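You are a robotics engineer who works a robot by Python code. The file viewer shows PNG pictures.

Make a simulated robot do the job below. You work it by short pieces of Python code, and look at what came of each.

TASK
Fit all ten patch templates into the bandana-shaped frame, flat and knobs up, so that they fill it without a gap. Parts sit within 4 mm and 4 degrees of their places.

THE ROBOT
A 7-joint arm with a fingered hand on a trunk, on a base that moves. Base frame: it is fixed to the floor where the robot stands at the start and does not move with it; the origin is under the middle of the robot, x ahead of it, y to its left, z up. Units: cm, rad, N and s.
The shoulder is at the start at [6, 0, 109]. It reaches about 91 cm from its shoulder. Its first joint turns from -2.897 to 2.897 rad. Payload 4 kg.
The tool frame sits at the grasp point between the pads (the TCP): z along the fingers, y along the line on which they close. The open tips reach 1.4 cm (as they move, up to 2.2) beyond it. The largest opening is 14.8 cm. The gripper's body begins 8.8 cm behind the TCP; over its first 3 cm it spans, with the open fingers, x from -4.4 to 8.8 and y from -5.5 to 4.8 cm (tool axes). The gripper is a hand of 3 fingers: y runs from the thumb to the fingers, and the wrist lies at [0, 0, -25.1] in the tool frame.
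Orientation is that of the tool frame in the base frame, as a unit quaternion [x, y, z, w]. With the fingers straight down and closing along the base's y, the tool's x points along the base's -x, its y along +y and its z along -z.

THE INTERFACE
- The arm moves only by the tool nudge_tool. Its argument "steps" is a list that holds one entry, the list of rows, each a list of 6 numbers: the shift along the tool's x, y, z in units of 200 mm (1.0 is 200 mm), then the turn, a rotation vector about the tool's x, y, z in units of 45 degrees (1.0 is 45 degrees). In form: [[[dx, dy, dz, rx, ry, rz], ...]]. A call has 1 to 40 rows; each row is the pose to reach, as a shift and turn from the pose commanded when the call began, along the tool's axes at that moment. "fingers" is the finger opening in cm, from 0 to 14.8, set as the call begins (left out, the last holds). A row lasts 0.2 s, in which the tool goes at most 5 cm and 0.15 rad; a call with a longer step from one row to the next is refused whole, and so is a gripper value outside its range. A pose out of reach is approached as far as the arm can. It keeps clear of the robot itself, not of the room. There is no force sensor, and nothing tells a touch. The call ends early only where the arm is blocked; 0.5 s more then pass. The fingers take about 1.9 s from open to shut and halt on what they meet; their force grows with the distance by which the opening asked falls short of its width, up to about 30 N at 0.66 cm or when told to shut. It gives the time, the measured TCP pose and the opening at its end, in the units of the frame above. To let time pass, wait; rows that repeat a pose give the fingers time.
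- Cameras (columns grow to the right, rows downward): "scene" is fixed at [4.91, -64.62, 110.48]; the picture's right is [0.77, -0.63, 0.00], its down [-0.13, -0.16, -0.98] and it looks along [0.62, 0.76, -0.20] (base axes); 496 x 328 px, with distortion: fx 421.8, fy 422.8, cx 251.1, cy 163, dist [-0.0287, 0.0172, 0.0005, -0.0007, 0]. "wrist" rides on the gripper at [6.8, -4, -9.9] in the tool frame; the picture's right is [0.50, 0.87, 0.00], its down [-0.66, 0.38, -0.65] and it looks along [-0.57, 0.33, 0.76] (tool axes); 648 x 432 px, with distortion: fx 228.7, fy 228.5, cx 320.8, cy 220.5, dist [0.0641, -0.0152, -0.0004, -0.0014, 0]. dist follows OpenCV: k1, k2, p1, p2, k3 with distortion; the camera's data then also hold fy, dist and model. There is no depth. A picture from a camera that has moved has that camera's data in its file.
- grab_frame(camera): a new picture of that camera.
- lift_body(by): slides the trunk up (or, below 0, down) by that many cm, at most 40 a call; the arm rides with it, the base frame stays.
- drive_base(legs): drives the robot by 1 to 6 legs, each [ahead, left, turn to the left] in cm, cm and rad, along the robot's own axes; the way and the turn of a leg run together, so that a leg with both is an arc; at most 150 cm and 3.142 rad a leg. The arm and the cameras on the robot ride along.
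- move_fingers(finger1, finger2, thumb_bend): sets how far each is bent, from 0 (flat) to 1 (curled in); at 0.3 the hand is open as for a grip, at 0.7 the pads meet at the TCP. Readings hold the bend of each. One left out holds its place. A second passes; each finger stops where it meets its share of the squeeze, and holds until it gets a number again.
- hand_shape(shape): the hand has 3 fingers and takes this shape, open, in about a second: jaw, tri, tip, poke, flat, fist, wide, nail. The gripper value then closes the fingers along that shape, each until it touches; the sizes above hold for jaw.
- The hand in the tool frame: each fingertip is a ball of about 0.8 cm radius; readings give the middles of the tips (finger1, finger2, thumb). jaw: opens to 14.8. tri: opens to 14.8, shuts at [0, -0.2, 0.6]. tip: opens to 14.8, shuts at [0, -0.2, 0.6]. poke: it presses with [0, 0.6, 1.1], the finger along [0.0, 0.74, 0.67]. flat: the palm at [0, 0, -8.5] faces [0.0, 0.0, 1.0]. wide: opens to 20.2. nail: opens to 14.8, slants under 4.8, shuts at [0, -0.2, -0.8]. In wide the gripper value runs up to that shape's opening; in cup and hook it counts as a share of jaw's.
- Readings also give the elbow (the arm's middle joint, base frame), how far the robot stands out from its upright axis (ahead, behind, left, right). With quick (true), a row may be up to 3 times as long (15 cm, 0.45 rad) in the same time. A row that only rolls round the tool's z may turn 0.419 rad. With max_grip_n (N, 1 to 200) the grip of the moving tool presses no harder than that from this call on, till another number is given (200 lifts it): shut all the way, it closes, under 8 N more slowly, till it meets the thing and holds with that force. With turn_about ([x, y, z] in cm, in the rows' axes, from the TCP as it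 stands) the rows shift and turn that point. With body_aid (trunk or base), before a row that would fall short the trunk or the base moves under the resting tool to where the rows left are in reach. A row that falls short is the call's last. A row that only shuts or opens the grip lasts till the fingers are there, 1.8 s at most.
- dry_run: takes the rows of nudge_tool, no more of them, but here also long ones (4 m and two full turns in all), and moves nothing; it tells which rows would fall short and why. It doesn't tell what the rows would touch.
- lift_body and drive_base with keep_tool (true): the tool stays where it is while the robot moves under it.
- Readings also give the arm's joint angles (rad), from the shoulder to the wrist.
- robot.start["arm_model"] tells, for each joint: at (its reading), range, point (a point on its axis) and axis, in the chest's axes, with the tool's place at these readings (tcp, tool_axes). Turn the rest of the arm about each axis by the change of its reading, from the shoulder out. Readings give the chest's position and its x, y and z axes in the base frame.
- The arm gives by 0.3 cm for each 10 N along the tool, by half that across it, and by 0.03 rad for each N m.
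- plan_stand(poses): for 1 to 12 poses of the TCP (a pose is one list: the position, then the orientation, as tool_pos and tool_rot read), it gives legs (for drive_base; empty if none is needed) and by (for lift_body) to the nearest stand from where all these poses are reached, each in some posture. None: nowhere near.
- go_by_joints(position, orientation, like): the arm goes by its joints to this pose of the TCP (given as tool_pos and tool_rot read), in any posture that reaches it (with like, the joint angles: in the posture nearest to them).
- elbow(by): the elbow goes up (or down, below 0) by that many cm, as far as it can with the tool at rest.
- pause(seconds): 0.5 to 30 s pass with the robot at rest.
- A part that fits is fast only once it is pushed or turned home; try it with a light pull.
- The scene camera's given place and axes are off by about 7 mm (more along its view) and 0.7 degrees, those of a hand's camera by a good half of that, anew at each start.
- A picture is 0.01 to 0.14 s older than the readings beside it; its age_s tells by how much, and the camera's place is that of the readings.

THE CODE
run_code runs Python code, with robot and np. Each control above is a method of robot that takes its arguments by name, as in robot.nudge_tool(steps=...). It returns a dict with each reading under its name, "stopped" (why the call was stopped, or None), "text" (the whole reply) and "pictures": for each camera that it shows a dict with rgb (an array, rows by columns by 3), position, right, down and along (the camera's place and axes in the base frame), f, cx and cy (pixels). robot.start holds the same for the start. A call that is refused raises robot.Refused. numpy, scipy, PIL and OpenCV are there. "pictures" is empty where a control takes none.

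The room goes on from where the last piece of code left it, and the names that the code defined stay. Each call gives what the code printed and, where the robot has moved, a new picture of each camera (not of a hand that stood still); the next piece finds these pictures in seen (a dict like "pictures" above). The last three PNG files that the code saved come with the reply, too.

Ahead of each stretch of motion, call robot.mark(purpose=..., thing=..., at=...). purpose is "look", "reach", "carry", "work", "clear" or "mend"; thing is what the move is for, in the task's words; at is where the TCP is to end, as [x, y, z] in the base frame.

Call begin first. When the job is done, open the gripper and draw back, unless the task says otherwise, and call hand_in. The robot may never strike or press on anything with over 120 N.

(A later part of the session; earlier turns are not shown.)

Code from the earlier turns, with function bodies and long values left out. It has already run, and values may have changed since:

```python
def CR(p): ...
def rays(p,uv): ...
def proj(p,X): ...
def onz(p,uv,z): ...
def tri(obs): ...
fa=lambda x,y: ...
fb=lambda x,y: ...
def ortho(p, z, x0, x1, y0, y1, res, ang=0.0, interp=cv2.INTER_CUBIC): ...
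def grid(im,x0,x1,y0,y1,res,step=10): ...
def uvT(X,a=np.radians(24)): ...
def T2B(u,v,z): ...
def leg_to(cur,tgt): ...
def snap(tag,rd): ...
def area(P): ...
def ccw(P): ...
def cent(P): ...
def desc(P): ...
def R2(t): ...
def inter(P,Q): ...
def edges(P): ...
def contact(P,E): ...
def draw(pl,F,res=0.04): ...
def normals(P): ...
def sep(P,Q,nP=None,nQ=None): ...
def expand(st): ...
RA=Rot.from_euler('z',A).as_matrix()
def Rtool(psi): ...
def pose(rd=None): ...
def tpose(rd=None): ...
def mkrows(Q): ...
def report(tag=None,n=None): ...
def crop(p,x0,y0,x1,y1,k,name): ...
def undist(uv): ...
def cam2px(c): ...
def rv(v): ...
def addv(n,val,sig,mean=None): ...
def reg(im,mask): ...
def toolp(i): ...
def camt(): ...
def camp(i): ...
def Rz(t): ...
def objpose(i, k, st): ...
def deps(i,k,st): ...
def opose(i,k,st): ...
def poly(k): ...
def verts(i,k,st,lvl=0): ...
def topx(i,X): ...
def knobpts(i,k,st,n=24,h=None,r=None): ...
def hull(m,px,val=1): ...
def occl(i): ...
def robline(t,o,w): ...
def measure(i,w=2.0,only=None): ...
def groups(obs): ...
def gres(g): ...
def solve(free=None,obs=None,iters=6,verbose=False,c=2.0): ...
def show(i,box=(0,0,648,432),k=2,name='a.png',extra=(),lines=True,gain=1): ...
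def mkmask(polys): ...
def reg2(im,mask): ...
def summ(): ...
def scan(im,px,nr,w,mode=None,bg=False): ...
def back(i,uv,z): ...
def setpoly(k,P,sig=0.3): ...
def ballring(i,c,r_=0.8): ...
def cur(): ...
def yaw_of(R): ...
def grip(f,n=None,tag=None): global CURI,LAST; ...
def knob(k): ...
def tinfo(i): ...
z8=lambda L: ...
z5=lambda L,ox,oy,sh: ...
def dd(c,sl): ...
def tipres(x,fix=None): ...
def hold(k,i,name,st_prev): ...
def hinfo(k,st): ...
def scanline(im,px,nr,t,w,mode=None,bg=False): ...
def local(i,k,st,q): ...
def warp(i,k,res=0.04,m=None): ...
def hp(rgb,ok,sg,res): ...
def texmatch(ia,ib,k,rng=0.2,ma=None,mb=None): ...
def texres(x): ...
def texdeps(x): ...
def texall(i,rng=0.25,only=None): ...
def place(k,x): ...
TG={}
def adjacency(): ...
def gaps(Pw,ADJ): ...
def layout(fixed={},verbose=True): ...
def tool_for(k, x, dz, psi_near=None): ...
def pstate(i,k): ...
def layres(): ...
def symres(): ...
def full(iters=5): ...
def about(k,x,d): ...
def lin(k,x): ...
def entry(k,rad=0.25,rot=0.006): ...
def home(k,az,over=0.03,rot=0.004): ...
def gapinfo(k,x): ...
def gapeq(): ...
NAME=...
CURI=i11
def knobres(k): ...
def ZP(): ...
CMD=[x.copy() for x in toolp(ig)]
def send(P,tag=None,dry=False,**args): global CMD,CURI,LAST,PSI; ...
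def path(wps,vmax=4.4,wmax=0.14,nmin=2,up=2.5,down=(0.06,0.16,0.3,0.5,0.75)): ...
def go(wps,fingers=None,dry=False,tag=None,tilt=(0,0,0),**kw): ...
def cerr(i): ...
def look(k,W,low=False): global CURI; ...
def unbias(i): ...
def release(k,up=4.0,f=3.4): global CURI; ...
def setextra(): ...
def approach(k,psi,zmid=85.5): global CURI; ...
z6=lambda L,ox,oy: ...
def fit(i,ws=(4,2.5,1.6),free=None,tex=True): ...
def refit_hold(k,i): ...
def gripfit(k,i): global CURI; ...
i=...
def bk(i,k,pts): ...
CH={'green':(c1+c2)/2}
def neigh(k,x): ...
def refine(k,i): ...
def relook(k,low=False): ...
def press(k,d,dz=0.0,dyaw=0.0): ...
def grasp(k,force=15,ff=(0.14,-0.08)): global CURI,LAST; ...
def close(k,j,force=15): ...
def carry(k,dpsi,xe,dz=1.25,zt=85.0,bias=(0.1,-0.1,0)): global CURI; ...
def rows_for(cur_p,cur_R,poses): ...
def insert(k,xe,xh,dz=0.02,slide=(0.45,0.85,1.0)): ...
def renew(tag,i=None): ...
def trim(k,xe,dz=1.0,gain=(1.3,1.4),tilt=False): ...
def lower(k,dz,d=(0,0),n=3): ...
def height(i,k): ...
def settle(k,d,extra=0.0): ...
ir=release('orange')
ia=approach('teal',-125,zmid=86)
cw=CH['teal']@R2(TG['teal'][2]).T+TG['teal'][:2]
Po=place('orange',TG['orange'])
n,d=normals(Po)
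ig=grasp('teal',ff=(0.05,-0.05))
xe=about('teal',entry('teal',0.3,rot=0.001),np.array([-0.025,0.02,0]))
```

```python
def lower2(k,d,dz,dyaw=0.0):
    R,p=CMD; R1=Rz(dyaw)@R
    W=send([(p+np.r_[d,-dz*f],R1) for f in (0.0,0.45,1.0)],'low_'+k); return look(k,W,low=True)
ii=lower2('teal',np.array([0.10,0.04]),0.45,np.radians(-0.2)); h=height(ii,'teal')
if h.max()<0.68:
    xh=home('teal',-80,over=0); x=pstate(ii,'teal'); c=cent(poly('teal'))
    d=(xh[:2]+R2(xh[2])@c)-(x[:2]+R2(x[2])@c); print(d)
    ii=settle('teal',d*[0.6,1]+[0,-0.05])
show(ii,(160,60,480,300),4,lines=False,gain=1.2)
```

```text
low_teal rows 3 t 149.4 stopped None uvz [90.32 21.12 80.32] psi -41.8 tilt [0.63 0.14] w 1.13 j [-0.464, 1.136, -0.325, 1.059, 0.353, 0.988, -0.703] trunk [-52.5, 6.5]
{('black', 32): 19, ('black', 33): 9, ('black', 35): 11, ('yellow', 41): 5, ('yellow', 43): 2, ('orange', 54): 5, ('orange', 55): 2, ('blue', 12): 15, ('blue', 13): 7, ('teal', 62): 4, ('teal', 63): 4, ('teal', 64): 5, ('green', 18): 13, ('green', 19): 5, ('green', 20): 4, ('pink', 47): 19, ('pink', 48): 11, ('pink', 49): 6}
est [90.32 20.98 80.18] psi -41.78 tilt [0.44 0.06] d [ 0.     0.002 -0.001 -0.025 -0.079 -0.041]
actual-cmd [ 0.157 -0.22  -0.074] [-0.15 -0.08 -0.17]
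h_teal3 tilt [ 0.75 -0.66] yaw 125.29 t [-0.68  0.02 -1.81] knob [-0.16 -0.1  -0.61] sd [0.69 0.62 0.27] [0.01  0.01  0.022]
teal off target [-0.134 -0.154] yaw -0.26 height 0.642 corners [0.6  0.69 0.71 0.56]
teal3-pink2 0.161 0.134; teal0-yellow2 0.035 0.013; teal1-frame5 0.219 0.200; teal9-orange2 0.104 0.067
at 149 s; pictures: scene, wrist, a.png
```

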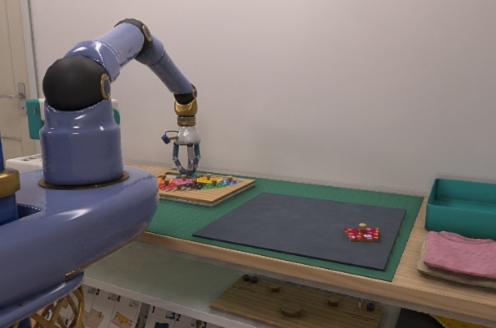

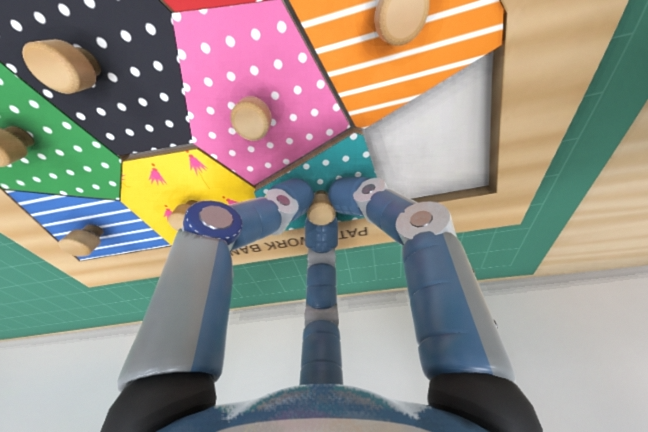

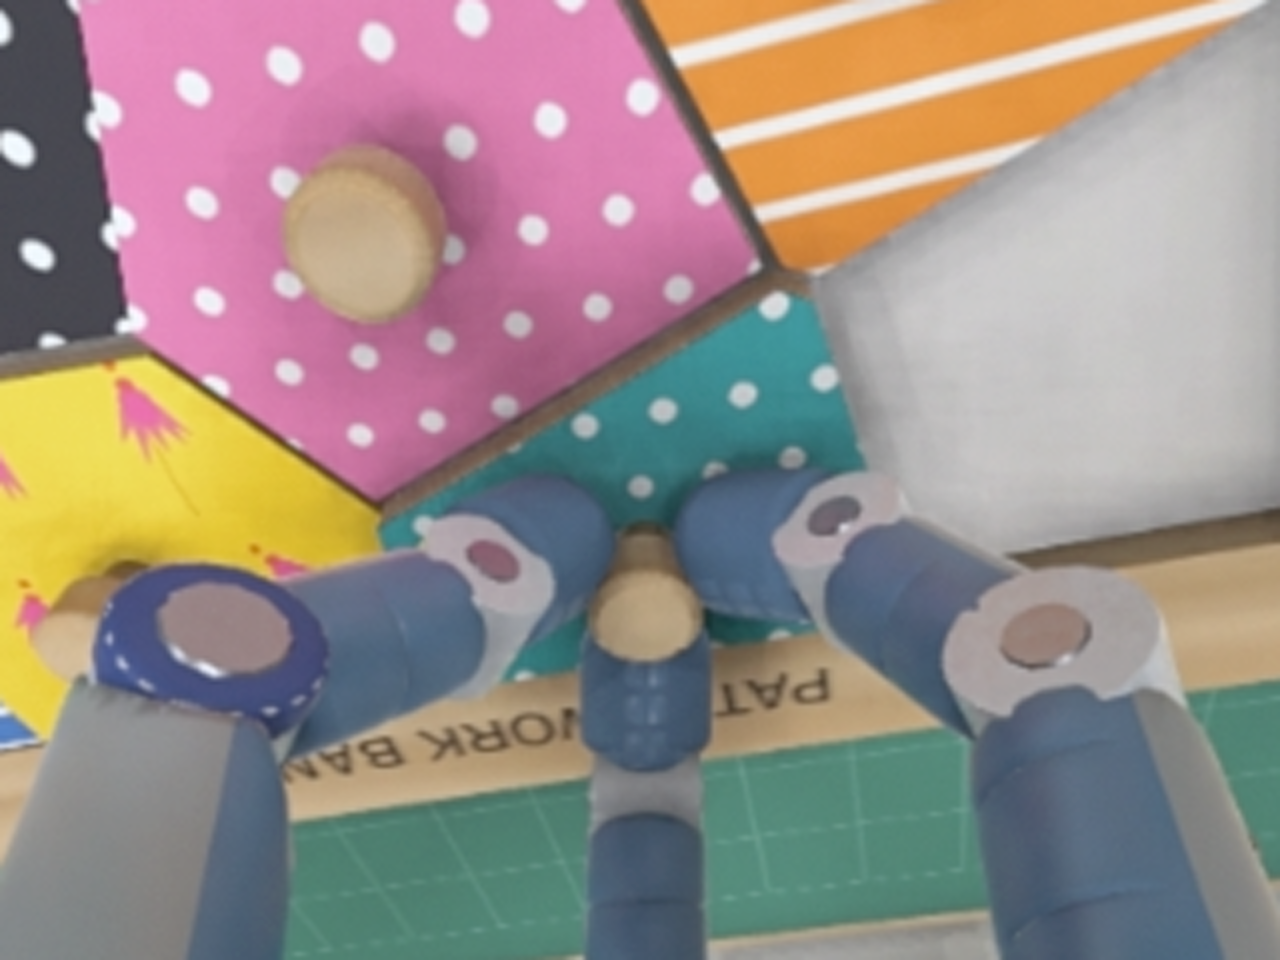

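```python
R,p=CMD
W=send([(p+np.array(d),R) for d in ((0.04,0.04,-0.2),(0.08,0.05,-0.45),(0.12,0.02,-0.62),(0.14,0.0,-0.64))],'in_teal'); ii=look('teal',W,low=True)
show(ii,(160,60,480,300),4,lines=False,gain=1.2)
```

```text
in_teal rows 4 t 150.7 stopped None uvz [90.43 21.1  79.61] psi -41.8 tilt [0.63 0.14] w 1.13 j [-0.463, 1.152, -0.323, 1.047, 0.353, 0.984, -0.702] trunk [-52.5, 6.5]
{('black', 32): 19, ('black', 33): 9, ('black', 35): 11, ('yellow', 41): 5, ('yellow', 43): 2, ('orange', 54): 5, ('orange', 55): 2, ('blue', 12): 14, ('blue', 13): 7, ('teal', 62): 4, ('teal', 63): 4, ('teal', 64): 5, ('green', 18): 11, ('green', 19): 4, ('green', 20): 3, ('pink', 47): 19, ('pink', 48): 11, ('pink', 49): 6}
est [90.43 21.08 79.55] psi -41.77 tilt [0.47 0.07] d [ 0.     0.002  0.    -0.018 -0.021  0.01 ]
actual-cmd [ 0.127 -0.123 -0.065] [-0.15 -0.1  -0.16]
h_teal4 tilt [ 1.29 -0.59] yaw 125.45 t [-0.69  0.02 -1.79] knob [-0.17 -0.11 -0.59] sd [0.68 0.62 0.26] [0.01  0.01  0.022]
teal off target [-0.027 -0.051] yaw -0.09 height 0.028 corners [-0.05  0.05  0.14 -0.05]
teal3-pink2 0.289 0.276; teal0-yellow2 0.151 0.136; teal1-frame5 0.102 0.100; teal9-orange2 0.143 0.104
at 151 s; pictures: scene, wrist, a.png
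```

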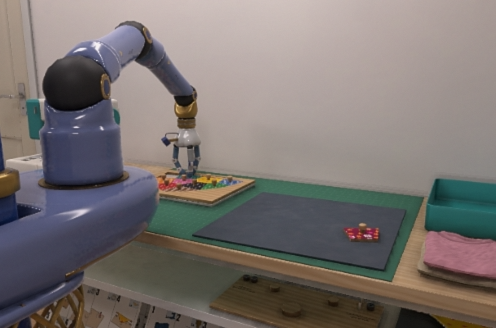

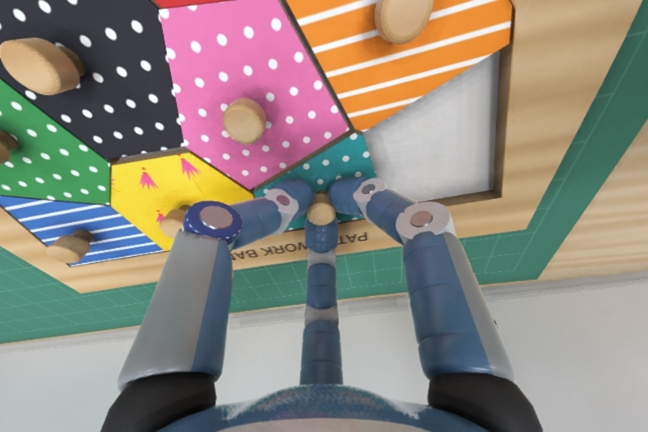

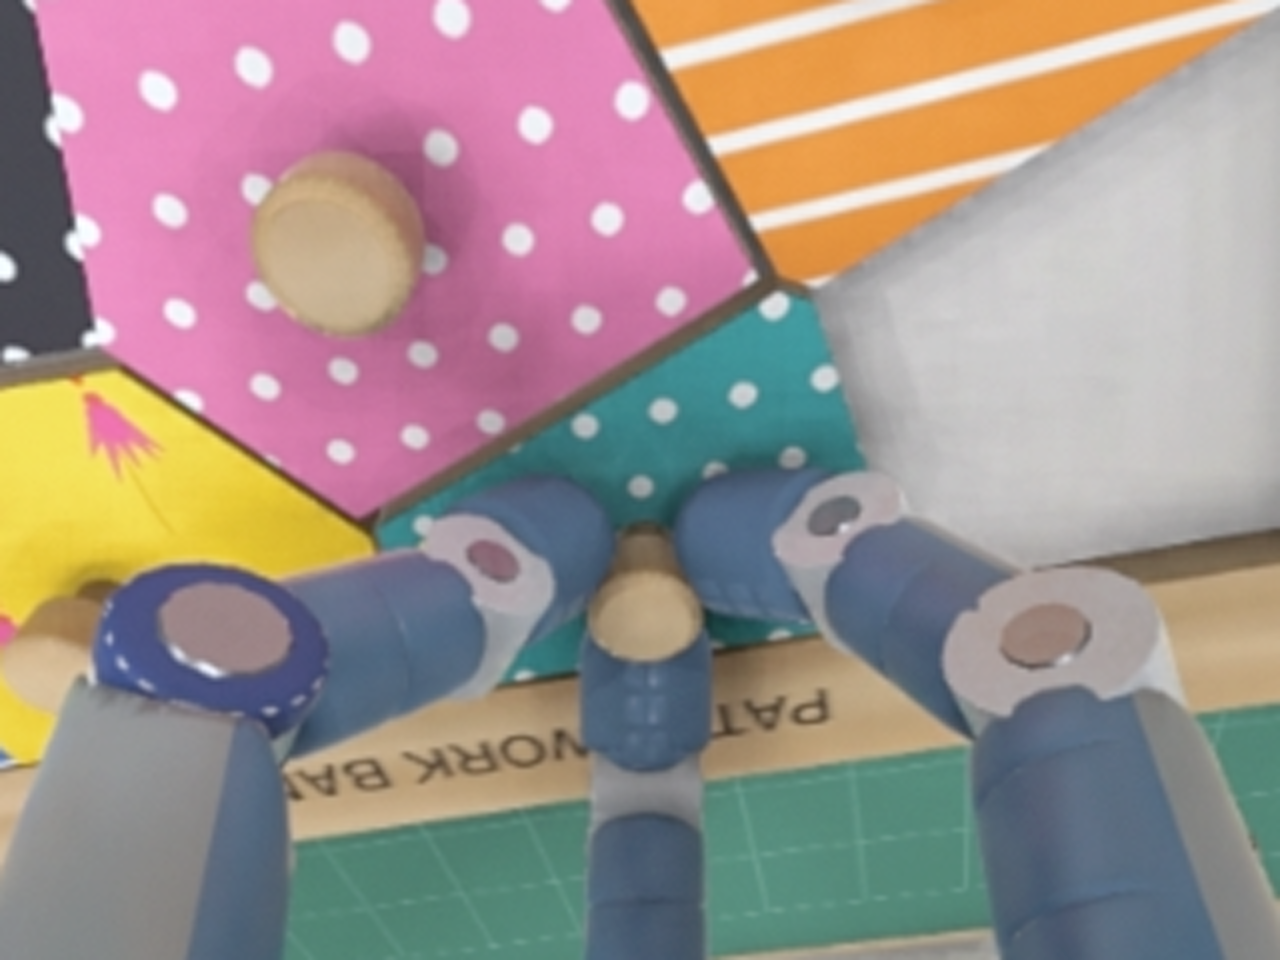

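```python
robot.mark(purpose='work',thing=NAME['teal'],at=[float(x) for x in RA@(toolp(ii)[1]+[0,-0.15,0])])
ii=press('teal',[0.0,-0.18],dz=0.0)
x=pstate(ii,'teal'); g=neigh('teal',x)[1]
if g[1].mean()<0.07:
    ir=release('teal'); show(ir,(120,20,520,290),3.4,'a.png',lines=False,gain=1.2)
    xe=entry('mag',0.3,rot=0.002); gapinfo('mag',xe)
```

```text
press_teal rows 2 t 151.4 stopped None uvz [90.49 20.91 79.56] psi -41.8 tilt [0.63 0.14] w 1.14 j [-0.459, 1.148, -0.321, 1.051, 0.353, 0.983, -0.705] trunk [-52.5, 6.5]
{('black', 32): 19, ('black', 33): 9, ('black', 35): 11, ('yellow', 41): 5, ('yellow', 43): 3, ('orange', 54): 5, ('orange', 55): 2, ('blue', 12): 14, ('blue', 13): 7, ('teal', 62): 4, ('teal', 63): 4, ('teal', 64): 5, ('green', 18): 12, ('green', 19): 4, ('green', 20): 3, ('pink', 47): 18, ('pink', 48): 10, ('pink', 49): 6}
est [90.45 20.92 79.59] psi -41.77 tilt [0.47 0.06] d [-0.001  0.002 -0.    -0.04   0.029 -0.011]
actual-cmd [ 0.156 -0.097 -0.031] [-0.15 -0.1  -0.16]
h_teal5 tilt [ 1.39 -0.8 ] yaw 125.36 t [-0.68  0.02 -1.79] knob [-0.17 -0.11 -0.59] sd [0.69 0.63 0.27] [0.01  0.01  0.022]
teal off target [ 0.006 -0.206] yaw -0.17 height 0.068 corners [-0.01  0.11  0.19 -0.03]
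teal3-pink2 0.271 0.251; teal0-yellow2 0.001 -0.016; teal1-frame5 0.074 0.064; teal9-orange2 0.251 0.213
teal off target [ 0.006 -0.206] yaw -0.17 height 0.068 corners [-0.01  0.11  0.19 -0.03]
teal off target [ 0.006 -0.206] yaw -0.17 height 0.068 corners [-0.01  0.11  0.19 -0.03]
rel_teal rows 6 t 154.0 stopped None uvz [90.56 20.75 83.59] psi -41.92 tilt [0.57 0.04] w 3.42 j [-0.476, 1.082, -0.361, 1.061, 0.368, 1.047, -0.717] trunk [-52.5, 6.5]
{('black', 32): 21, ('black', 33): 10, ('black', 35): 11, ('yellow', 41): 5, ('yellow', 43): 2, ('orange', 54): 5, ('orange', 55): 2, ('blue', 12): 10, ('blue', 13): 5, ('teal', 62): 12, ('teal', 63): 5, ('teal', 64): 4, ('green', 18): 21, ('green', 19): 11, ('green', 20): 10, ('pink', 47): 20, ('pink', 48): 12, ('pink', 49): 6}
actual-cmd [ 0.226 -0.304 -0.012] [-0.09 -0.06 -0.22]
n 14019 median |r| 0.3 >3: 0.003
gap [0.071 0.071] [0.005 0.005] sym [-0.01 -0.02  0.02 -0.04 -0.01] T,D [0.765] [0.873] ext [-0.0021  0.0019 -0.0008  0.2578 -0.1857  0.2005]
brown off target [-0.05  -0.011] yaw 0.08 height 0.0 corners [0. 0. 0. 0. 0.]
blue off target [ 0.084 -0.094] yaw 0.05 height 0.0 corners [0. 0. 0. 0.]
green off target [ 0.053 -0.1  ] yaw 0.25 height 0.0 corners [0. 0. 0. 0. 0.]
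red off target [-0.121 -0.107] yaw 0.06 height 0.0 corners [0. 0. 0. 0. 0. 0.]
black off target [-0.159 -0.152] yaw 0.41 height 0.0 corners [0. 0. 0. 0. 0.]
yellow off target [ 0.085 -0.194] yaw -0.03 height 0.0 corners [0. 0. 0. 0. 0. 0.]
pink off target [-0.193 -0.246] yaw 0.02 height 0.0 corners [0. 0. 0. 0. 0.]
orange off target [-0.176 -0.074] yaw 0.03 height 0.0 corners [0. 0. 0. 0. 0. 0.]
teal off target [-0.049 -0.256] yaw -0.09 height 0.0 corners [0. 0. 0. 0.]
teal3-pink2 0.208 0.198; teal0-yellow2 0.003 -0.007; teal1-frame5 0.125 0.125; teal9-orange2 0.232 0.193
entry [-0.078 -0.094  0.001  0.15 ]
orange3-mag3 0.158 0.150; mag0-teal2 0.232 0.255; mag1-frame5 0.150 0.150; mag2-frame6 0.153 0.150
at 154 s; pictures: scene, wrist, a.png
```

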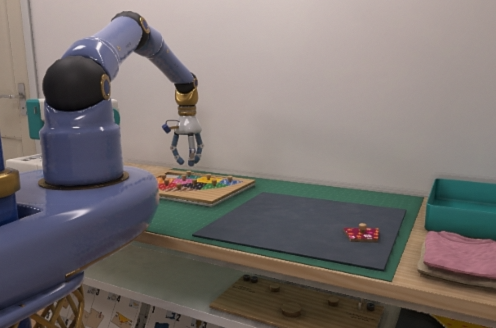

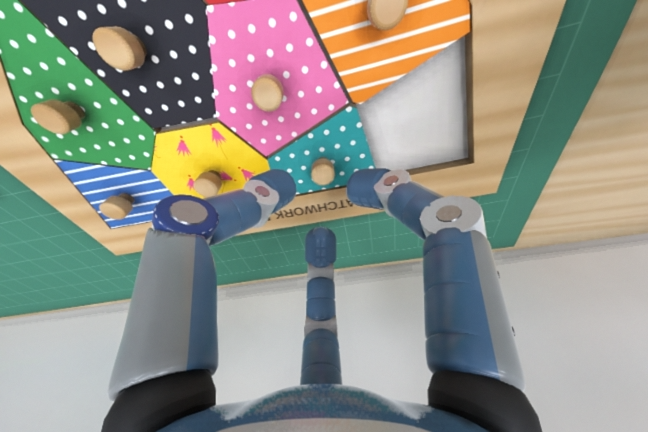

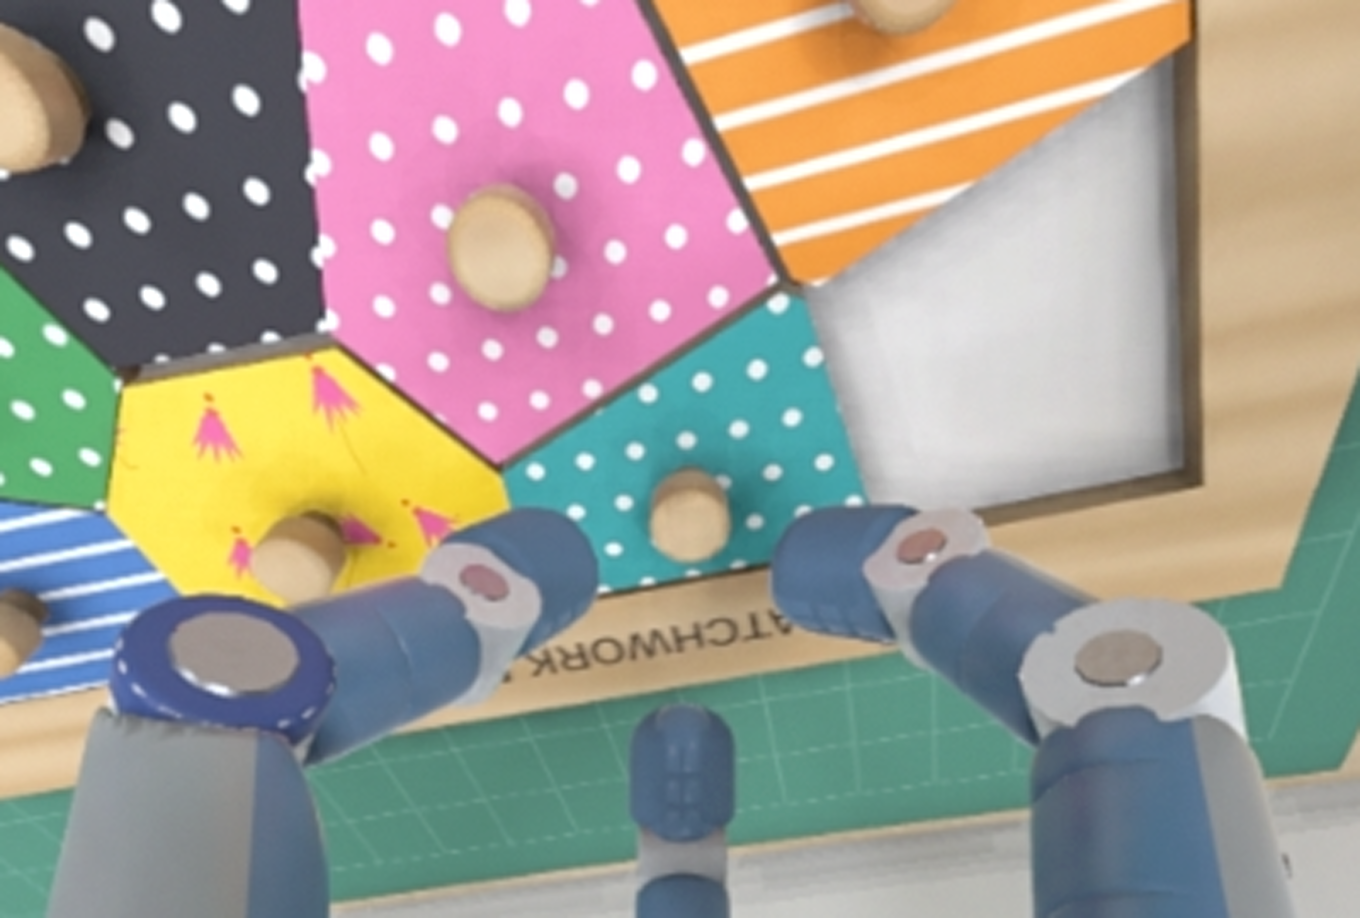

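```python
ia=approach('mag',-42); print(desc(poly('mag')))
if ia:
    show(ia,(210,60,450,250),5,'b.png')
    ig=grasp('mag',ff=(0.03,-0.06))
    if ig: show(ig,(190,60,450,270),5,'c.png')
```

```text
hover_mag rows 19 t 158.3 stopped None uvz [ 66.3  -42.36  84.08] psi -42.14 tilt [-0.09 -0.35] w 3.42 j [0.721, 0.927, -0.344, 1.37, 0.344, 0.899, -1.972] trunk [-52.5, 6.5]
n 14097 median |r| 0.3 >3: 0.003
gap [0.071 0.071] [0.005 0.005] sym [-0.01 -0.02  0.02 -0.04 -0.01] T,D [0.765] [0.873] ext [-0.0021  0.0019 -0.0008  0.258  -0.1855  0.2003]
est [ 66.28 -42.36  83.99] psi -42.22 tilt [-0.05 -0.39] d [-0.001 -0.001 -0.001 -0.001  0.025 -0.024]
actual-cmd [ 0.062 -0.132 -0.005] [-0.39  0.05 -0.22]
<98> 5.57 <102> 6.28 <77> 7.73 <83> 6.12
down_mag rows 5 t 159.8 stopped None uvz [ 66.29 -42.    79.42] psi -42.26 tilt [-0.15 -0.45] w 3.42 j [0.737, 1.005, -0.312, 1.374, 0.358, 0.813, -1.981] trunk [-52.5, 6.5]
est [ 66.27 -42.17  79.36] psi -42.3 tilt [-0.13 -0.47] d [ 0.    -0.    -0.002  0.019 -0.075  0.014]
actual-cmd [ 0.129 -0.092  0.102] [-0.47  0.13 -0.3 ]
knob [ 66.22 -42.23] moved [ 0.045 -0.049 -0.005]
grip_mag rows 2 t 161.7 stopped None uvz [ 66.29 -42.    79.44] psi -42.26 tilt [-0.15 -0.45] w 1.13 j [0.737, 1.005, -0.312, 1.374, 0.358, 0.813, -1.981] trunk [-52.5, 6.5]
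[[1.18, 0.7, 0.43], [-1.22, 0.76, 0.54], [-0.04, -1.1, 0.49]]
{('mag', 71): 8, ('mag', 72): 7}
est [ 66.31 -42.26  79.29] psi -42.23 tilt [-0.01 -0.35] d [ 0.002 -0.003 -0.001  0.051 -0.162 -0.077]
h_mag0 tilt [0.27 0.23] yaw 44.1 t [ 0.32  0.56 -1.95] knob [-0.02  0.19 -0.75] sd [0. 0. 0.] [0. 0. 0.]
shift on gripping [0.151 0.183 0.038]
at 162 s; pictures: scene, wrist, b.png, c.png
```

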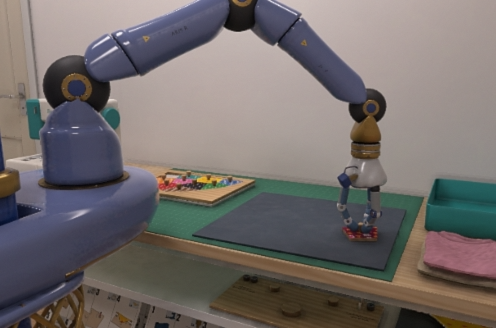

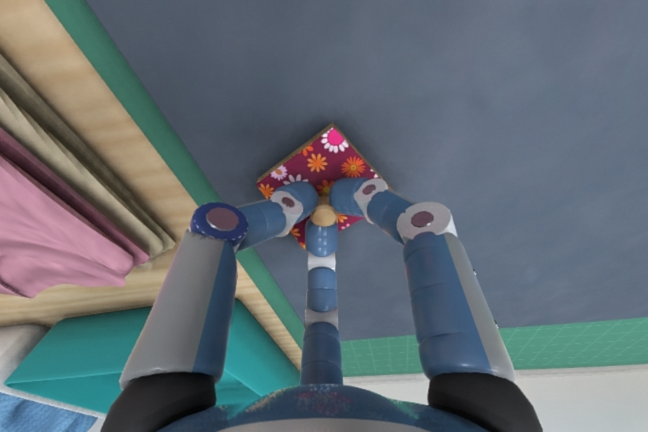

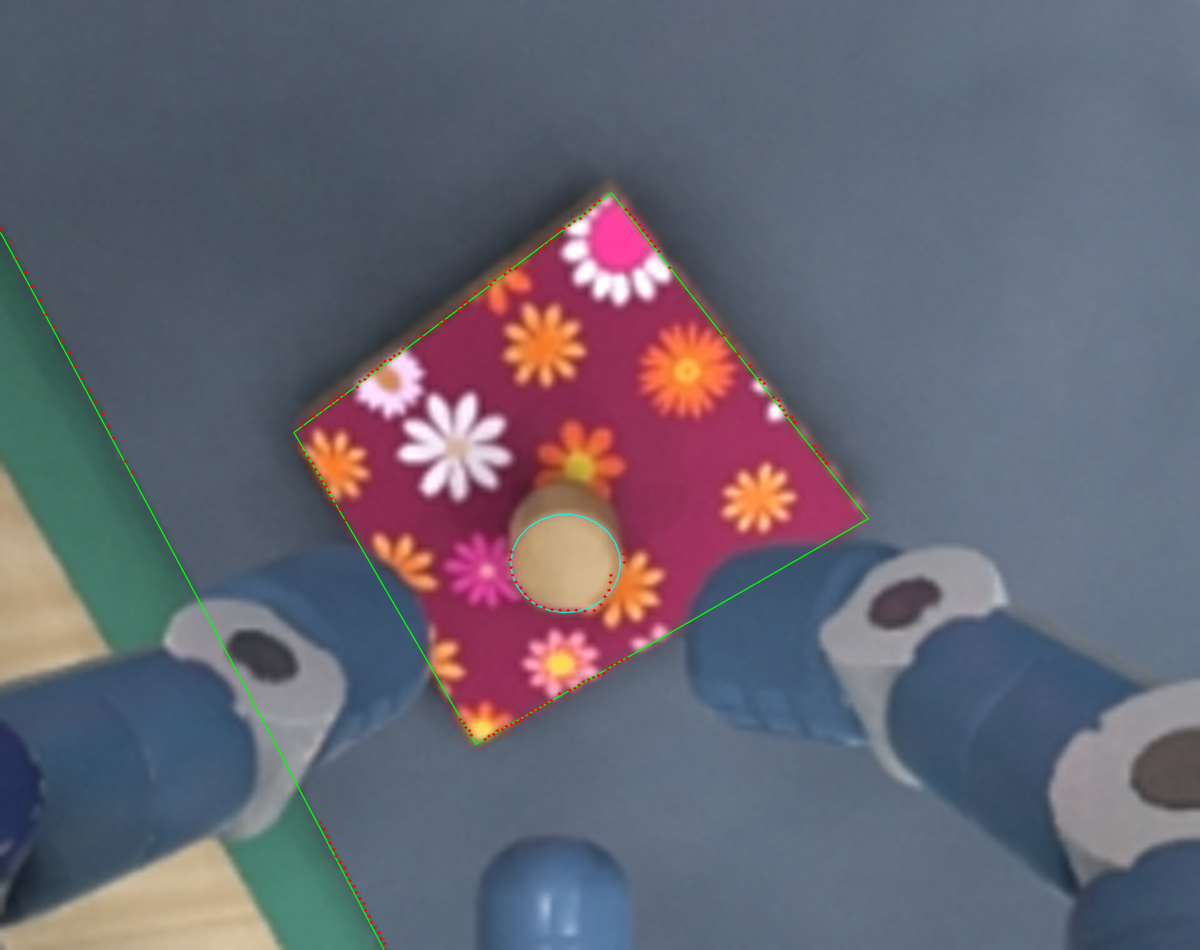

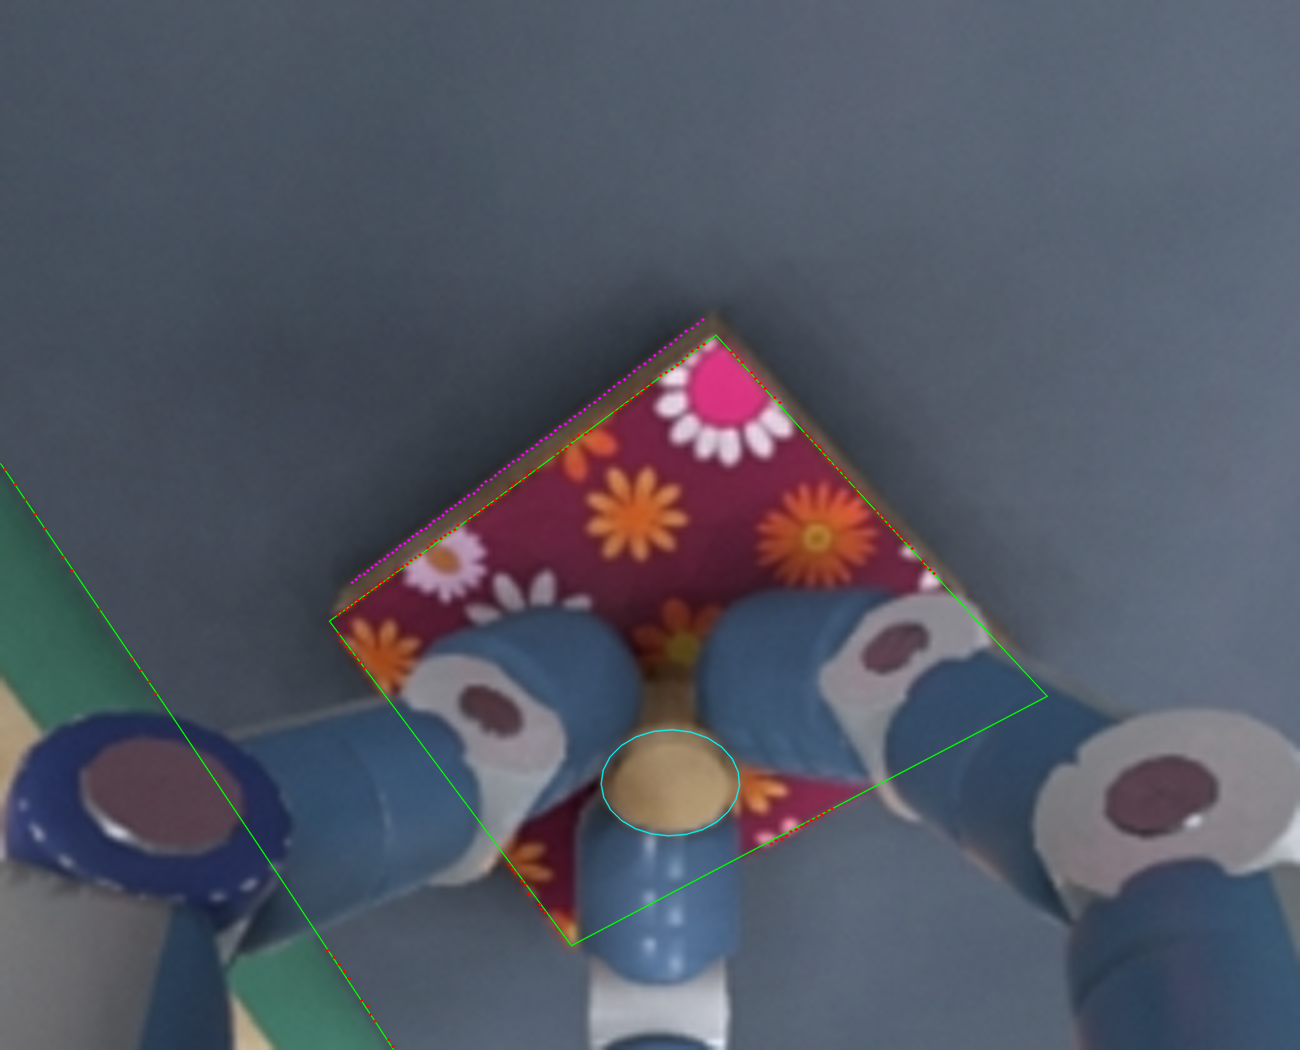

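```python
xe=about('mag',entry('mag',0.3,rot=0.001),np.array([0.01,-0.03,0])); gapinfo('mag',xe)
ih=carry('mag',80,xe,dz=1.15,bias=(0.2,-0.15,-0.13))
if ih:
    refine('mag',ih)
    show(ih,(0,0,648,330),2.2)
```

```text
entry [-0.079 -0.095  0.001  0.149]
orange3-mag3 0.154 0.148; mag0-teal2 0.200 0.219; mag1-frame5 0.140 0.140; mag2-frame6 0.187 0.181
hov_mag rows 23 t 166.8 stopped None uvz [89.42 27.71 80.74] psi 35.83 tilt [0.32 0.26] w 1.14 j [-0.431, 1.161, -0.047, 0.939, 0.052, 1.035, -1.799] trunk [-52.5, 6.5]
{('orange', 54): 19, ('orange', 55): 8, ('orange', 56): 7, ('mag', 71): 8, ('mag', 72): 7, ('mag', 73): 8, ('teal', 62): 14, ('teal', 63): 7, ('teal', 64): 4, ('pink', 47): 5, ('pink', 48): 5}
est [89.38 27.6  80.66] psi 35.81 tilt [0.48 0.34] d [ 0.001 -0.002 -0.002 -0.036 -0.07  -0.03 ]
actual-cmd [ 0.245 -0.176 -0.295] [ 0.14 -0.08 -0.29]
h_mag1 tilt [0.23 0.41] yaw 43.37 t [ 0.37  0.57 -1.96] knob [ 0.04  0.2  -0.76] sd [0.17 0.18 0.09] [0.009 0.006 0.015]
mag off target [ 0.018 -0.098] yaw -1.0 height 0.971 corners [0.95 0.96 0.99 0.98]
orange3-mag3 0.211 0.283; mag0-teal2 0.246 0.196; mag1-frame5 0.083 0.004; mag2-frame6 0.231 0.128
n 14417 median |r| 0.3 >3: 0.004
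gap [0.071 0.071] [0.005 0.005] sym [-0.01 -0.02  0.02 -0.04 -0.01] T,D [0.764] [0.873] ext [-0.0022  0.0018 -0.0007  0.2591 -0.186   0.2003]
n 14418 median |r| 0.3 >3: 0.004
gap [0.071 0.071] [0.005 0.005] sym [-0.01 -0.02  0.02 -0.04 -0.01] T,D [0.764] [0.873] ext [-0.0022  0.0018 -0.0007  0.2591 -0.186   0.2003]
mag off target [ 0.019 -0.093] yaw -0.98 height 0.971 corners [0.95 0.96 0.99 0.98]
orange3-mag3 0.212 0.282; mag0-teal2 0.249 0.198; mag1-frame5 0.080 0.004; mag2-frame6 0.226 0.125
actual-cmd [ 0.248 -0.17  -0.293] [ 0.13 -0.07 -0.27]
h_mag1 tilt [0.23 0.41] yaw 43.38 t [ 0.38  0.57 -1.96] knob [ 0.04  0.2  -0.76] sd [0.17 0.19 0.11] [0.014 0.012 0.018]
at 167 s; pictures: scene, wrist, a.png
```

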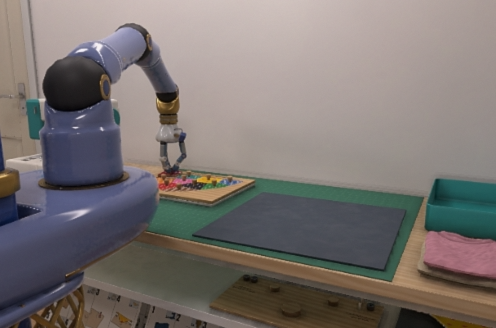

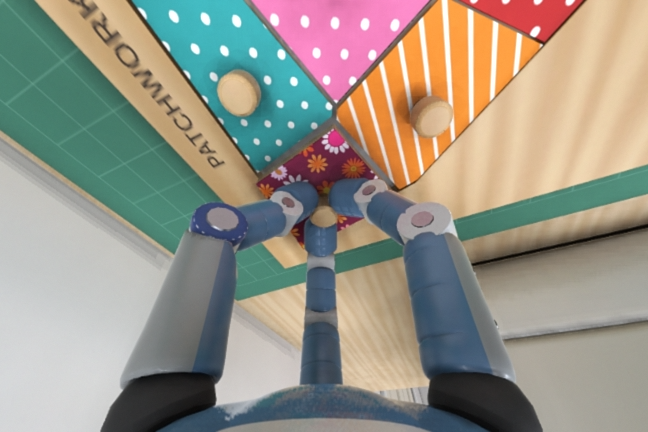

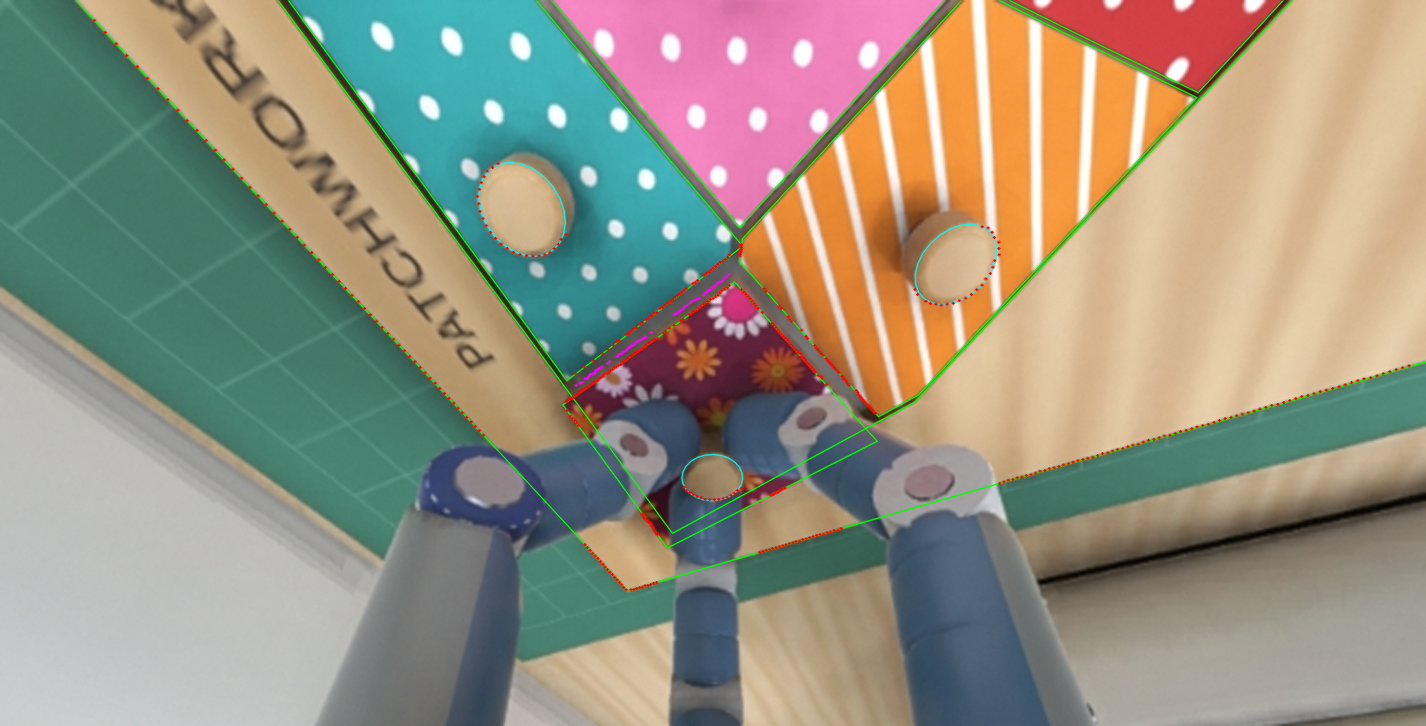

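```python
import inspect
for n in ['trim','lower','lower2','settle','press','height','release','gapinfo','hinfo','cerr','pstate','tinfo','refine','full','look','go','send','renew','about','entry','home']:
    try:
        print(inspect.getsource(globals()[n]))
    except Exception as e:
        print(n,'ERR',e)
print(CURI, xe)
```

```text
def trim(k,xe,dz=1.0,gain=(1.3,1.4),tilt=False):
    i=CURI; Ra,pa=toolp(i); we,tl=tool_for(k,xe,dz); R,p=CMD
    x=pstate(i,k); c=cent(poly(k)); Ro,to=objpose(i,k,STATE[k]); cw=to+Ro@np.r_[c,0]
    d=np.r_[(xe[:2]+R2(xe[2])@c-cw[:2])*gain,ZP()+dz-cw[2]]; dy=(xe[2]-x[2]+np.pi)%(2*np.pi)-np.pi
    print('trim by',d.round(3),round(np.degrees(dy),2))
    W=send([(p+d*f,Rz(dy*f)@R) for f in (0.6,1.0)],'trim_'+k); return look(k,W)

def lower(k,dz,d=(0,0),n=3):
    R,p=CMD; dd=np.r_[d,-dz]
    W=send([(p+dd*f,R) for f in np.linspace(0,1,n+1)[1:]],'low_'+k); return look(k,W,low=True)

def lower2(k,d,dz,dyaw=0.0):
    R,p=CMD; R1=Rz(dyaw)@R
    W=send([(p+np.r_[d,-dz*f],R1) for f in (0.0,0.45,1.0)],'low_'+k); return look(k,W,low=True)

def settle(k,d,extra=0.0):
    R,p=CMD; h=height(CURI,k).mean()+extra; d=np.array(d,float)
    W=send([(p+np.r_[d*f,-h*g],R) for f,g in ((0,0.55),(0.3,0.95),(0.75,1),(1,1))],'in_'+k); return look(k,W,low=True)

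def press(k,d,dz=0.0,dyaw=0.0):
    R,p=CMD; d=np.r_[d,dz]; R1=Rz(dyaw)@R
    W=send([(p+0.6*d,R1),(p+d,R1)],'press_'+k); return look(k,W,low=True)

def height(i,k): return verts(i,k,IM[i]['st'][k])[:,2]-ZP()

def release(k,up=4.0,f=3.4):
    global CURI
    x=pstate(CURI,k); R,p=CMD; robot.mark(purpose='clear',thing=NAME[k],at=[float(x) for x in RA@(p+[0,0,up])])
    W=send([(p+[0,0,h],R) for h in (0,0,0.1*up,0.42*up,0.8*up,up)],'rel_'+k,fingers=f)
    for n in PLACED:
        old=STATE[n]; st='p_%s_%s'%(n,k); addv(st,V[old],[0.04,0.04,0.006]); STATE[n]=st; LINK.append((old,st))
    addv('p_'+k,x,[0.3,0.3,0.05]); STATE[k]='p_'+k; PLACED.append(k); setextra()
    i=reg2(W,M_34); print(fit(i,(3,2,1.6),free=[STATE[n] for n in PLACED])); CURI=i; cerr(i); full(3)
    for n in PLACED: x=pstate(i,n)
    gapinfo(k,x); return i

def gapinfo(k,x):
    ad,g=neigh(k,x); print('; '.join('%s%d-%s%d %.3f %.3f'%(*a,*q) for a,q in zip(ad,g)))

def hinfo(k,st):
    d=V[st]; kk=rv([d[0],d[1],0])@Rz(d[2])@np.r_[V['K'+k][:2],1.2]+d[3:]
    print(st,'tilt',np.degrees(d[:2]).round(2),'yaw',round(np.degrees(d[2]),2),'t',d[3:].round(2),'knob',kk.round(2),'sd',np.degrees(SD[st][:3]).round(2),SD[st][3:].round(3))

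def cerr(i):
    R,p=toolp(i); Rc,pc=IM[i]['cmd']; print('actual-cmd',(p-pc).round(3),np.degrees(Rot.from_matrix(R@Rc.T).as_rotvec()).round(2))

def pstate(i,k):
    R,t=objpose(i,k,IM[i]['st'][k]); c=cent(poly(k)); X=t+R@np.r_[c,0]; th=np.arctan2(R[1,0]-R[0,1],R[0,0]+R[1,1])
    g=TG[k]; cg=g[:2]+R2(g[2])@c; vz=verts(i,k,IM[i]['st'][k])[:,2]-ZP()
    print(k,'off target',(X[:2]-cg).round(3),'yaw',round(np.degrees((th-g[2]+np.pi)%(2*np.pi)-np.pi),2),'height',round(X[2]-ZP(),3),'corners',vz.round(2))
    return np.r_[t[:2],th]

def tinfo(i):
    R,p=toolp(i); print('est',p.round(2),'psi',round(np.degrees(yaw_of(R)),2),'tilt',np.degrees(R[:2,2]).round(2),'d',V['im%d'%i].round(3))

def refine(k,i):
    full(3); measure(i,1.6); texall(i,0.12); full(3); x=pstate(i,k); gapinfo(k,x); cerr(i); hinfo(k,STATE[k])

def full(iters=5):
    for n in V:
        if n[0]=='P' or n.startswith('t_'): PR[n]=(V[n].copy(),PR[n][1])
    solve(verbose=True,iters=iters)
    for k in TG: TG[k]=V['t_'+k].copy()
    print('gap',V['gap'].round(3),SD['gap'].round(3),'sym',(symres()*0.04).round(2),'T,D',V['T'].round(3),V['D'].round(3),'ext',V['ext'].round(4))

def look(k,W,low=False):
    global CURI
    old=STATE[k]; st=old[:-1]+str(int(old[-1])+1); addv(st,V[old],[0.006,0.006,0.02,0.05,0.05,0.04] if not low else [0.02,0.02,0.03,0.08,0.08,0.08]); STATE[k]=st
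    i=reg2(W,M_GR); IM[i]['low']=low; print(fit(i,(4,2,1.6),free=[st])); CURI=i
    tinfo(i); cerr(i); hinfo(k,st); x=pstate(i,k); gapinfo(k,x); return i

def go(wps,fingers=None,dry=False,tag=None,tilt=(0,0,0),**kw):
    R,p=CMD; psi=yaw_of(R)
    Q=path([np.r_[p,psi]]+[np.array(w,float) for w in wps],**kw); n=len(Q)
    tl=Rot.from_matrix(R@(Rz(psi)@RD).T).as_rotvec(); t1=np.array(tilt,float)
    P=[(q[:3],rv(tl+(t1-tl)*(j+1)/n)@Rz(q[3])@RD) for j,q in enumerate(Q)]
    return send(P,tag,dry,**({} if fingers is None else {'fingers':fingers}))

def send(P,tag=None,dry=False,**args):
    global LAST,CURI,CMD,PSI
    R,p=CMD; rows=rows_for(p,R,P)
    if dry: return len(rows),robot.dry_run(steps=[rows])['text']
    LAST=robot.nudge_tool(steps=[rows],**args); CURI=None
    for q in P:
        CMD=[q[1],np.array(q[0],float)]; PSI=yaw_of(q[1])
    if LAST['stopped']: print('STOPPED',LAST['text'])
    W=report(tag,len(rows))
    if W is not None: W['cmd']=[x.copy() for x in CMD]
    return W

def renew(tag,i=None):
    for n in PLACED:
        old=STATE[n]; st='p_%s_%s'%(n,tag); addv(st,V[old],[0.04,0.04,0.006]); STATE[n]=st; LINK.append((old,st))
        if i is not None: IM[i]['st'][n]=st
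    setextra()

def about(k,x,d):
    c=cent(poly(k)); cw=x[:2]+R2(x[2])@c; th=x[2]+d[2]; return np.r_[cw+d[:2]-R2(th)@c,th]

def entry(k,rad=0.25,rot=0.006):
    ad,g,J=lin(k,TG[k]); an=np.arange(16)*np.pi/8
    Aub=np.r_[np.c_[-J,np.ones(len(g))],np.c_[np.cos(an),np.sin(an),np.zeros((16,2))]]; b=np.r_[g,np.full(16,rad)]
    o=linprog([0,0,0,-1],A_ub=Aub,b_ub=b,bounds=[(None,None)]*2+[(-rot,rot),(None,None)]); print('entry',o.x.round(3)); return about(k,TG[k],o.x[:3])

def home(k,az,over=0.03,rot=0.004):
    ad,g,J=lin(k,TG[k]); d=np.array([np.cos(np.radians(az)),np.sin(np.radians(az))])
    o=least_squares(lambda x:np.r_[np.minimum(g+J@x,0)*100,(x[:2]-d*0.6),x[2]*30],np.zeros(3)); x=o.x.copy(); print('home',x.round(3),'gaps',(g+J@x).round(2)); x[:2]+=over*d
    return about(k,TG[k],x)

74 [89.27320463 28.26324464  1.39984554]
at 167 s; pictures: none, as the robot has not moved
```

```python
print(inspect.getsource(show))
i=CURI
x=pstate(i,'mag'); gapinfo('mag',x); gapinfo('mag',xe); gapinfo('mag',TG['mag'])
print(CMD[1])
show(i,(0,0,648,432),2,'cur')
```

```text
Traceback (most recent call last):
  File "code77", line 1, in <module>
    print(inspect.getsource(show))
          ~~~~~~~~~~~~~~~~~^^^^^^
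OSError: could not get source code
at 167 s; pictures: none, as the robot has not moved
```

```python
i=CURI
x=pstate(i,'mag'); gapinfo('mag',x); gapinfo('mag',xe); gapinfo('mag',TG['mag'])
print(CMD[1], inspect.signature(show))
show(i,(0,0,648,432),2,'cur.png')
```

```text
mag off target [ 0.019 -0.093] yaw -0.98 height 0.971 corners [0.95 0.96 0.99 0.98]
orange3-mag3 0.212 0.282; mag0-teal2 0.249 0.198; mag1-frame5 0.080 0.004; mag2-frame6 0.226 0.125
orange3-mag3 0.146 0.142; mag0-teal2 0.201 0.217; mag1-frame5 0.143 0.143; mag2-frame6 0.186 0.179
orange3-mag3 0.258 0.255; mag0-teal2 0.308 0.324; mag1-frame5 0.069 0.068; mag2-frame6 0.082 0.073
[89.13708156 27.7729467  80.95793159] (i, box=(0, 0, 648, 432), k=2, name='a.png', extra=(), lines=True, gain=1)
at 167 s; pictures: cur.png
```

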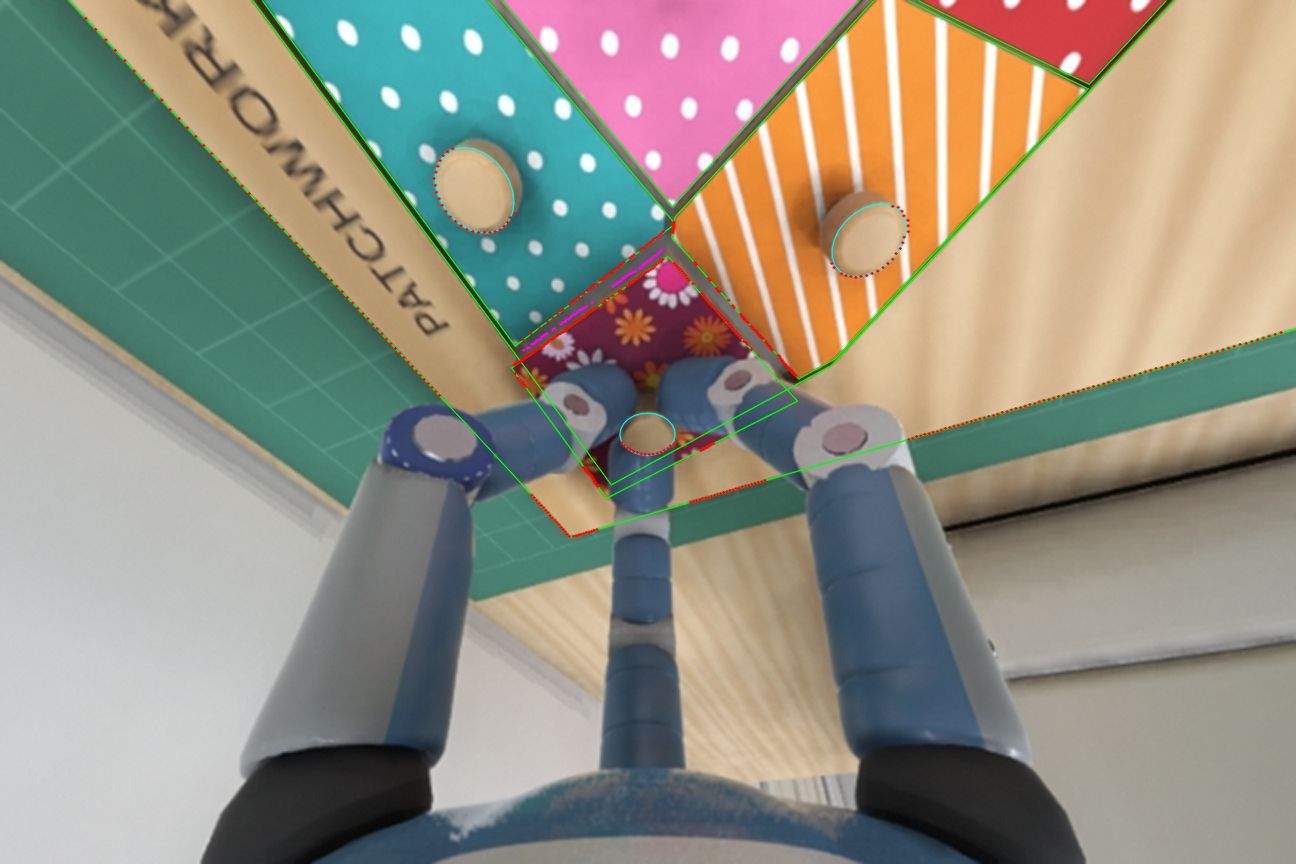

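```python
robot.mark(purpose='carry',thing=NAME['mag'],at=[float(a) for a in RA@np.array([89.35,27.6,79.7])])
ii=lower2('mag',np.array([-0.05,-0.02]),0.55,np.radians(1.0))
print(height(ii,'mag'))
show(ii,(200,70,460,290),4,'cur.png')
```

```text
low_mag rows 3 t 167.8 stopped None uvz [89.37 27.58 80.27] psi 36.86 tilt [ 0.48 -0.17] w 1.15 j [-0.435, 1.169, -0.047, 0.941, 0.042, 1.026, -1.808] trunk [-52.5, 6.5]
{('orange', 54): 17, ('orange', 55): 8, ('orange', 56): 7, ('mag', 71): 8, ('mag', 72): 7, ('mag', 73): 8, ('teal', 62): 14, ('teal', 63): 7, ('teal', 64): 4, ('pink', 47): 5, ('pink', 48): 5}
est [89.35 27.6  80.17] psi 36.82 tilt [ 0.65 -0.14] d [ 0.002 -0.002 -0.001 -0.023 -0.041  0.007]
actual-cmd [ 0.26  -0.154 -0.243] [-0.34 -0.26 -0.28]
h_mag2 tilt [-0.21  1.  ] yaw 43.03 t [ 0.38  0.58 -1.98] knob [ 0.05  0.22 -0.77] sd [0.55 0.64 0.26] [0.019 0.013 0.024]
mag off target [-0.024 -0.105] yaw -0.34 height 0.46 corners [0.52 0.5  0.4  0.43]
orange3-mag3 0.188 0.210; mag0-teal2 0.223 0.215; mag1-frame5 0.104 0.077; mag2-frame6 0.196 0.155
[0.52038137 0.49962872 0.40031238 0.43035742]
at 168 s; pictures: scene, wrist, cur.png
```

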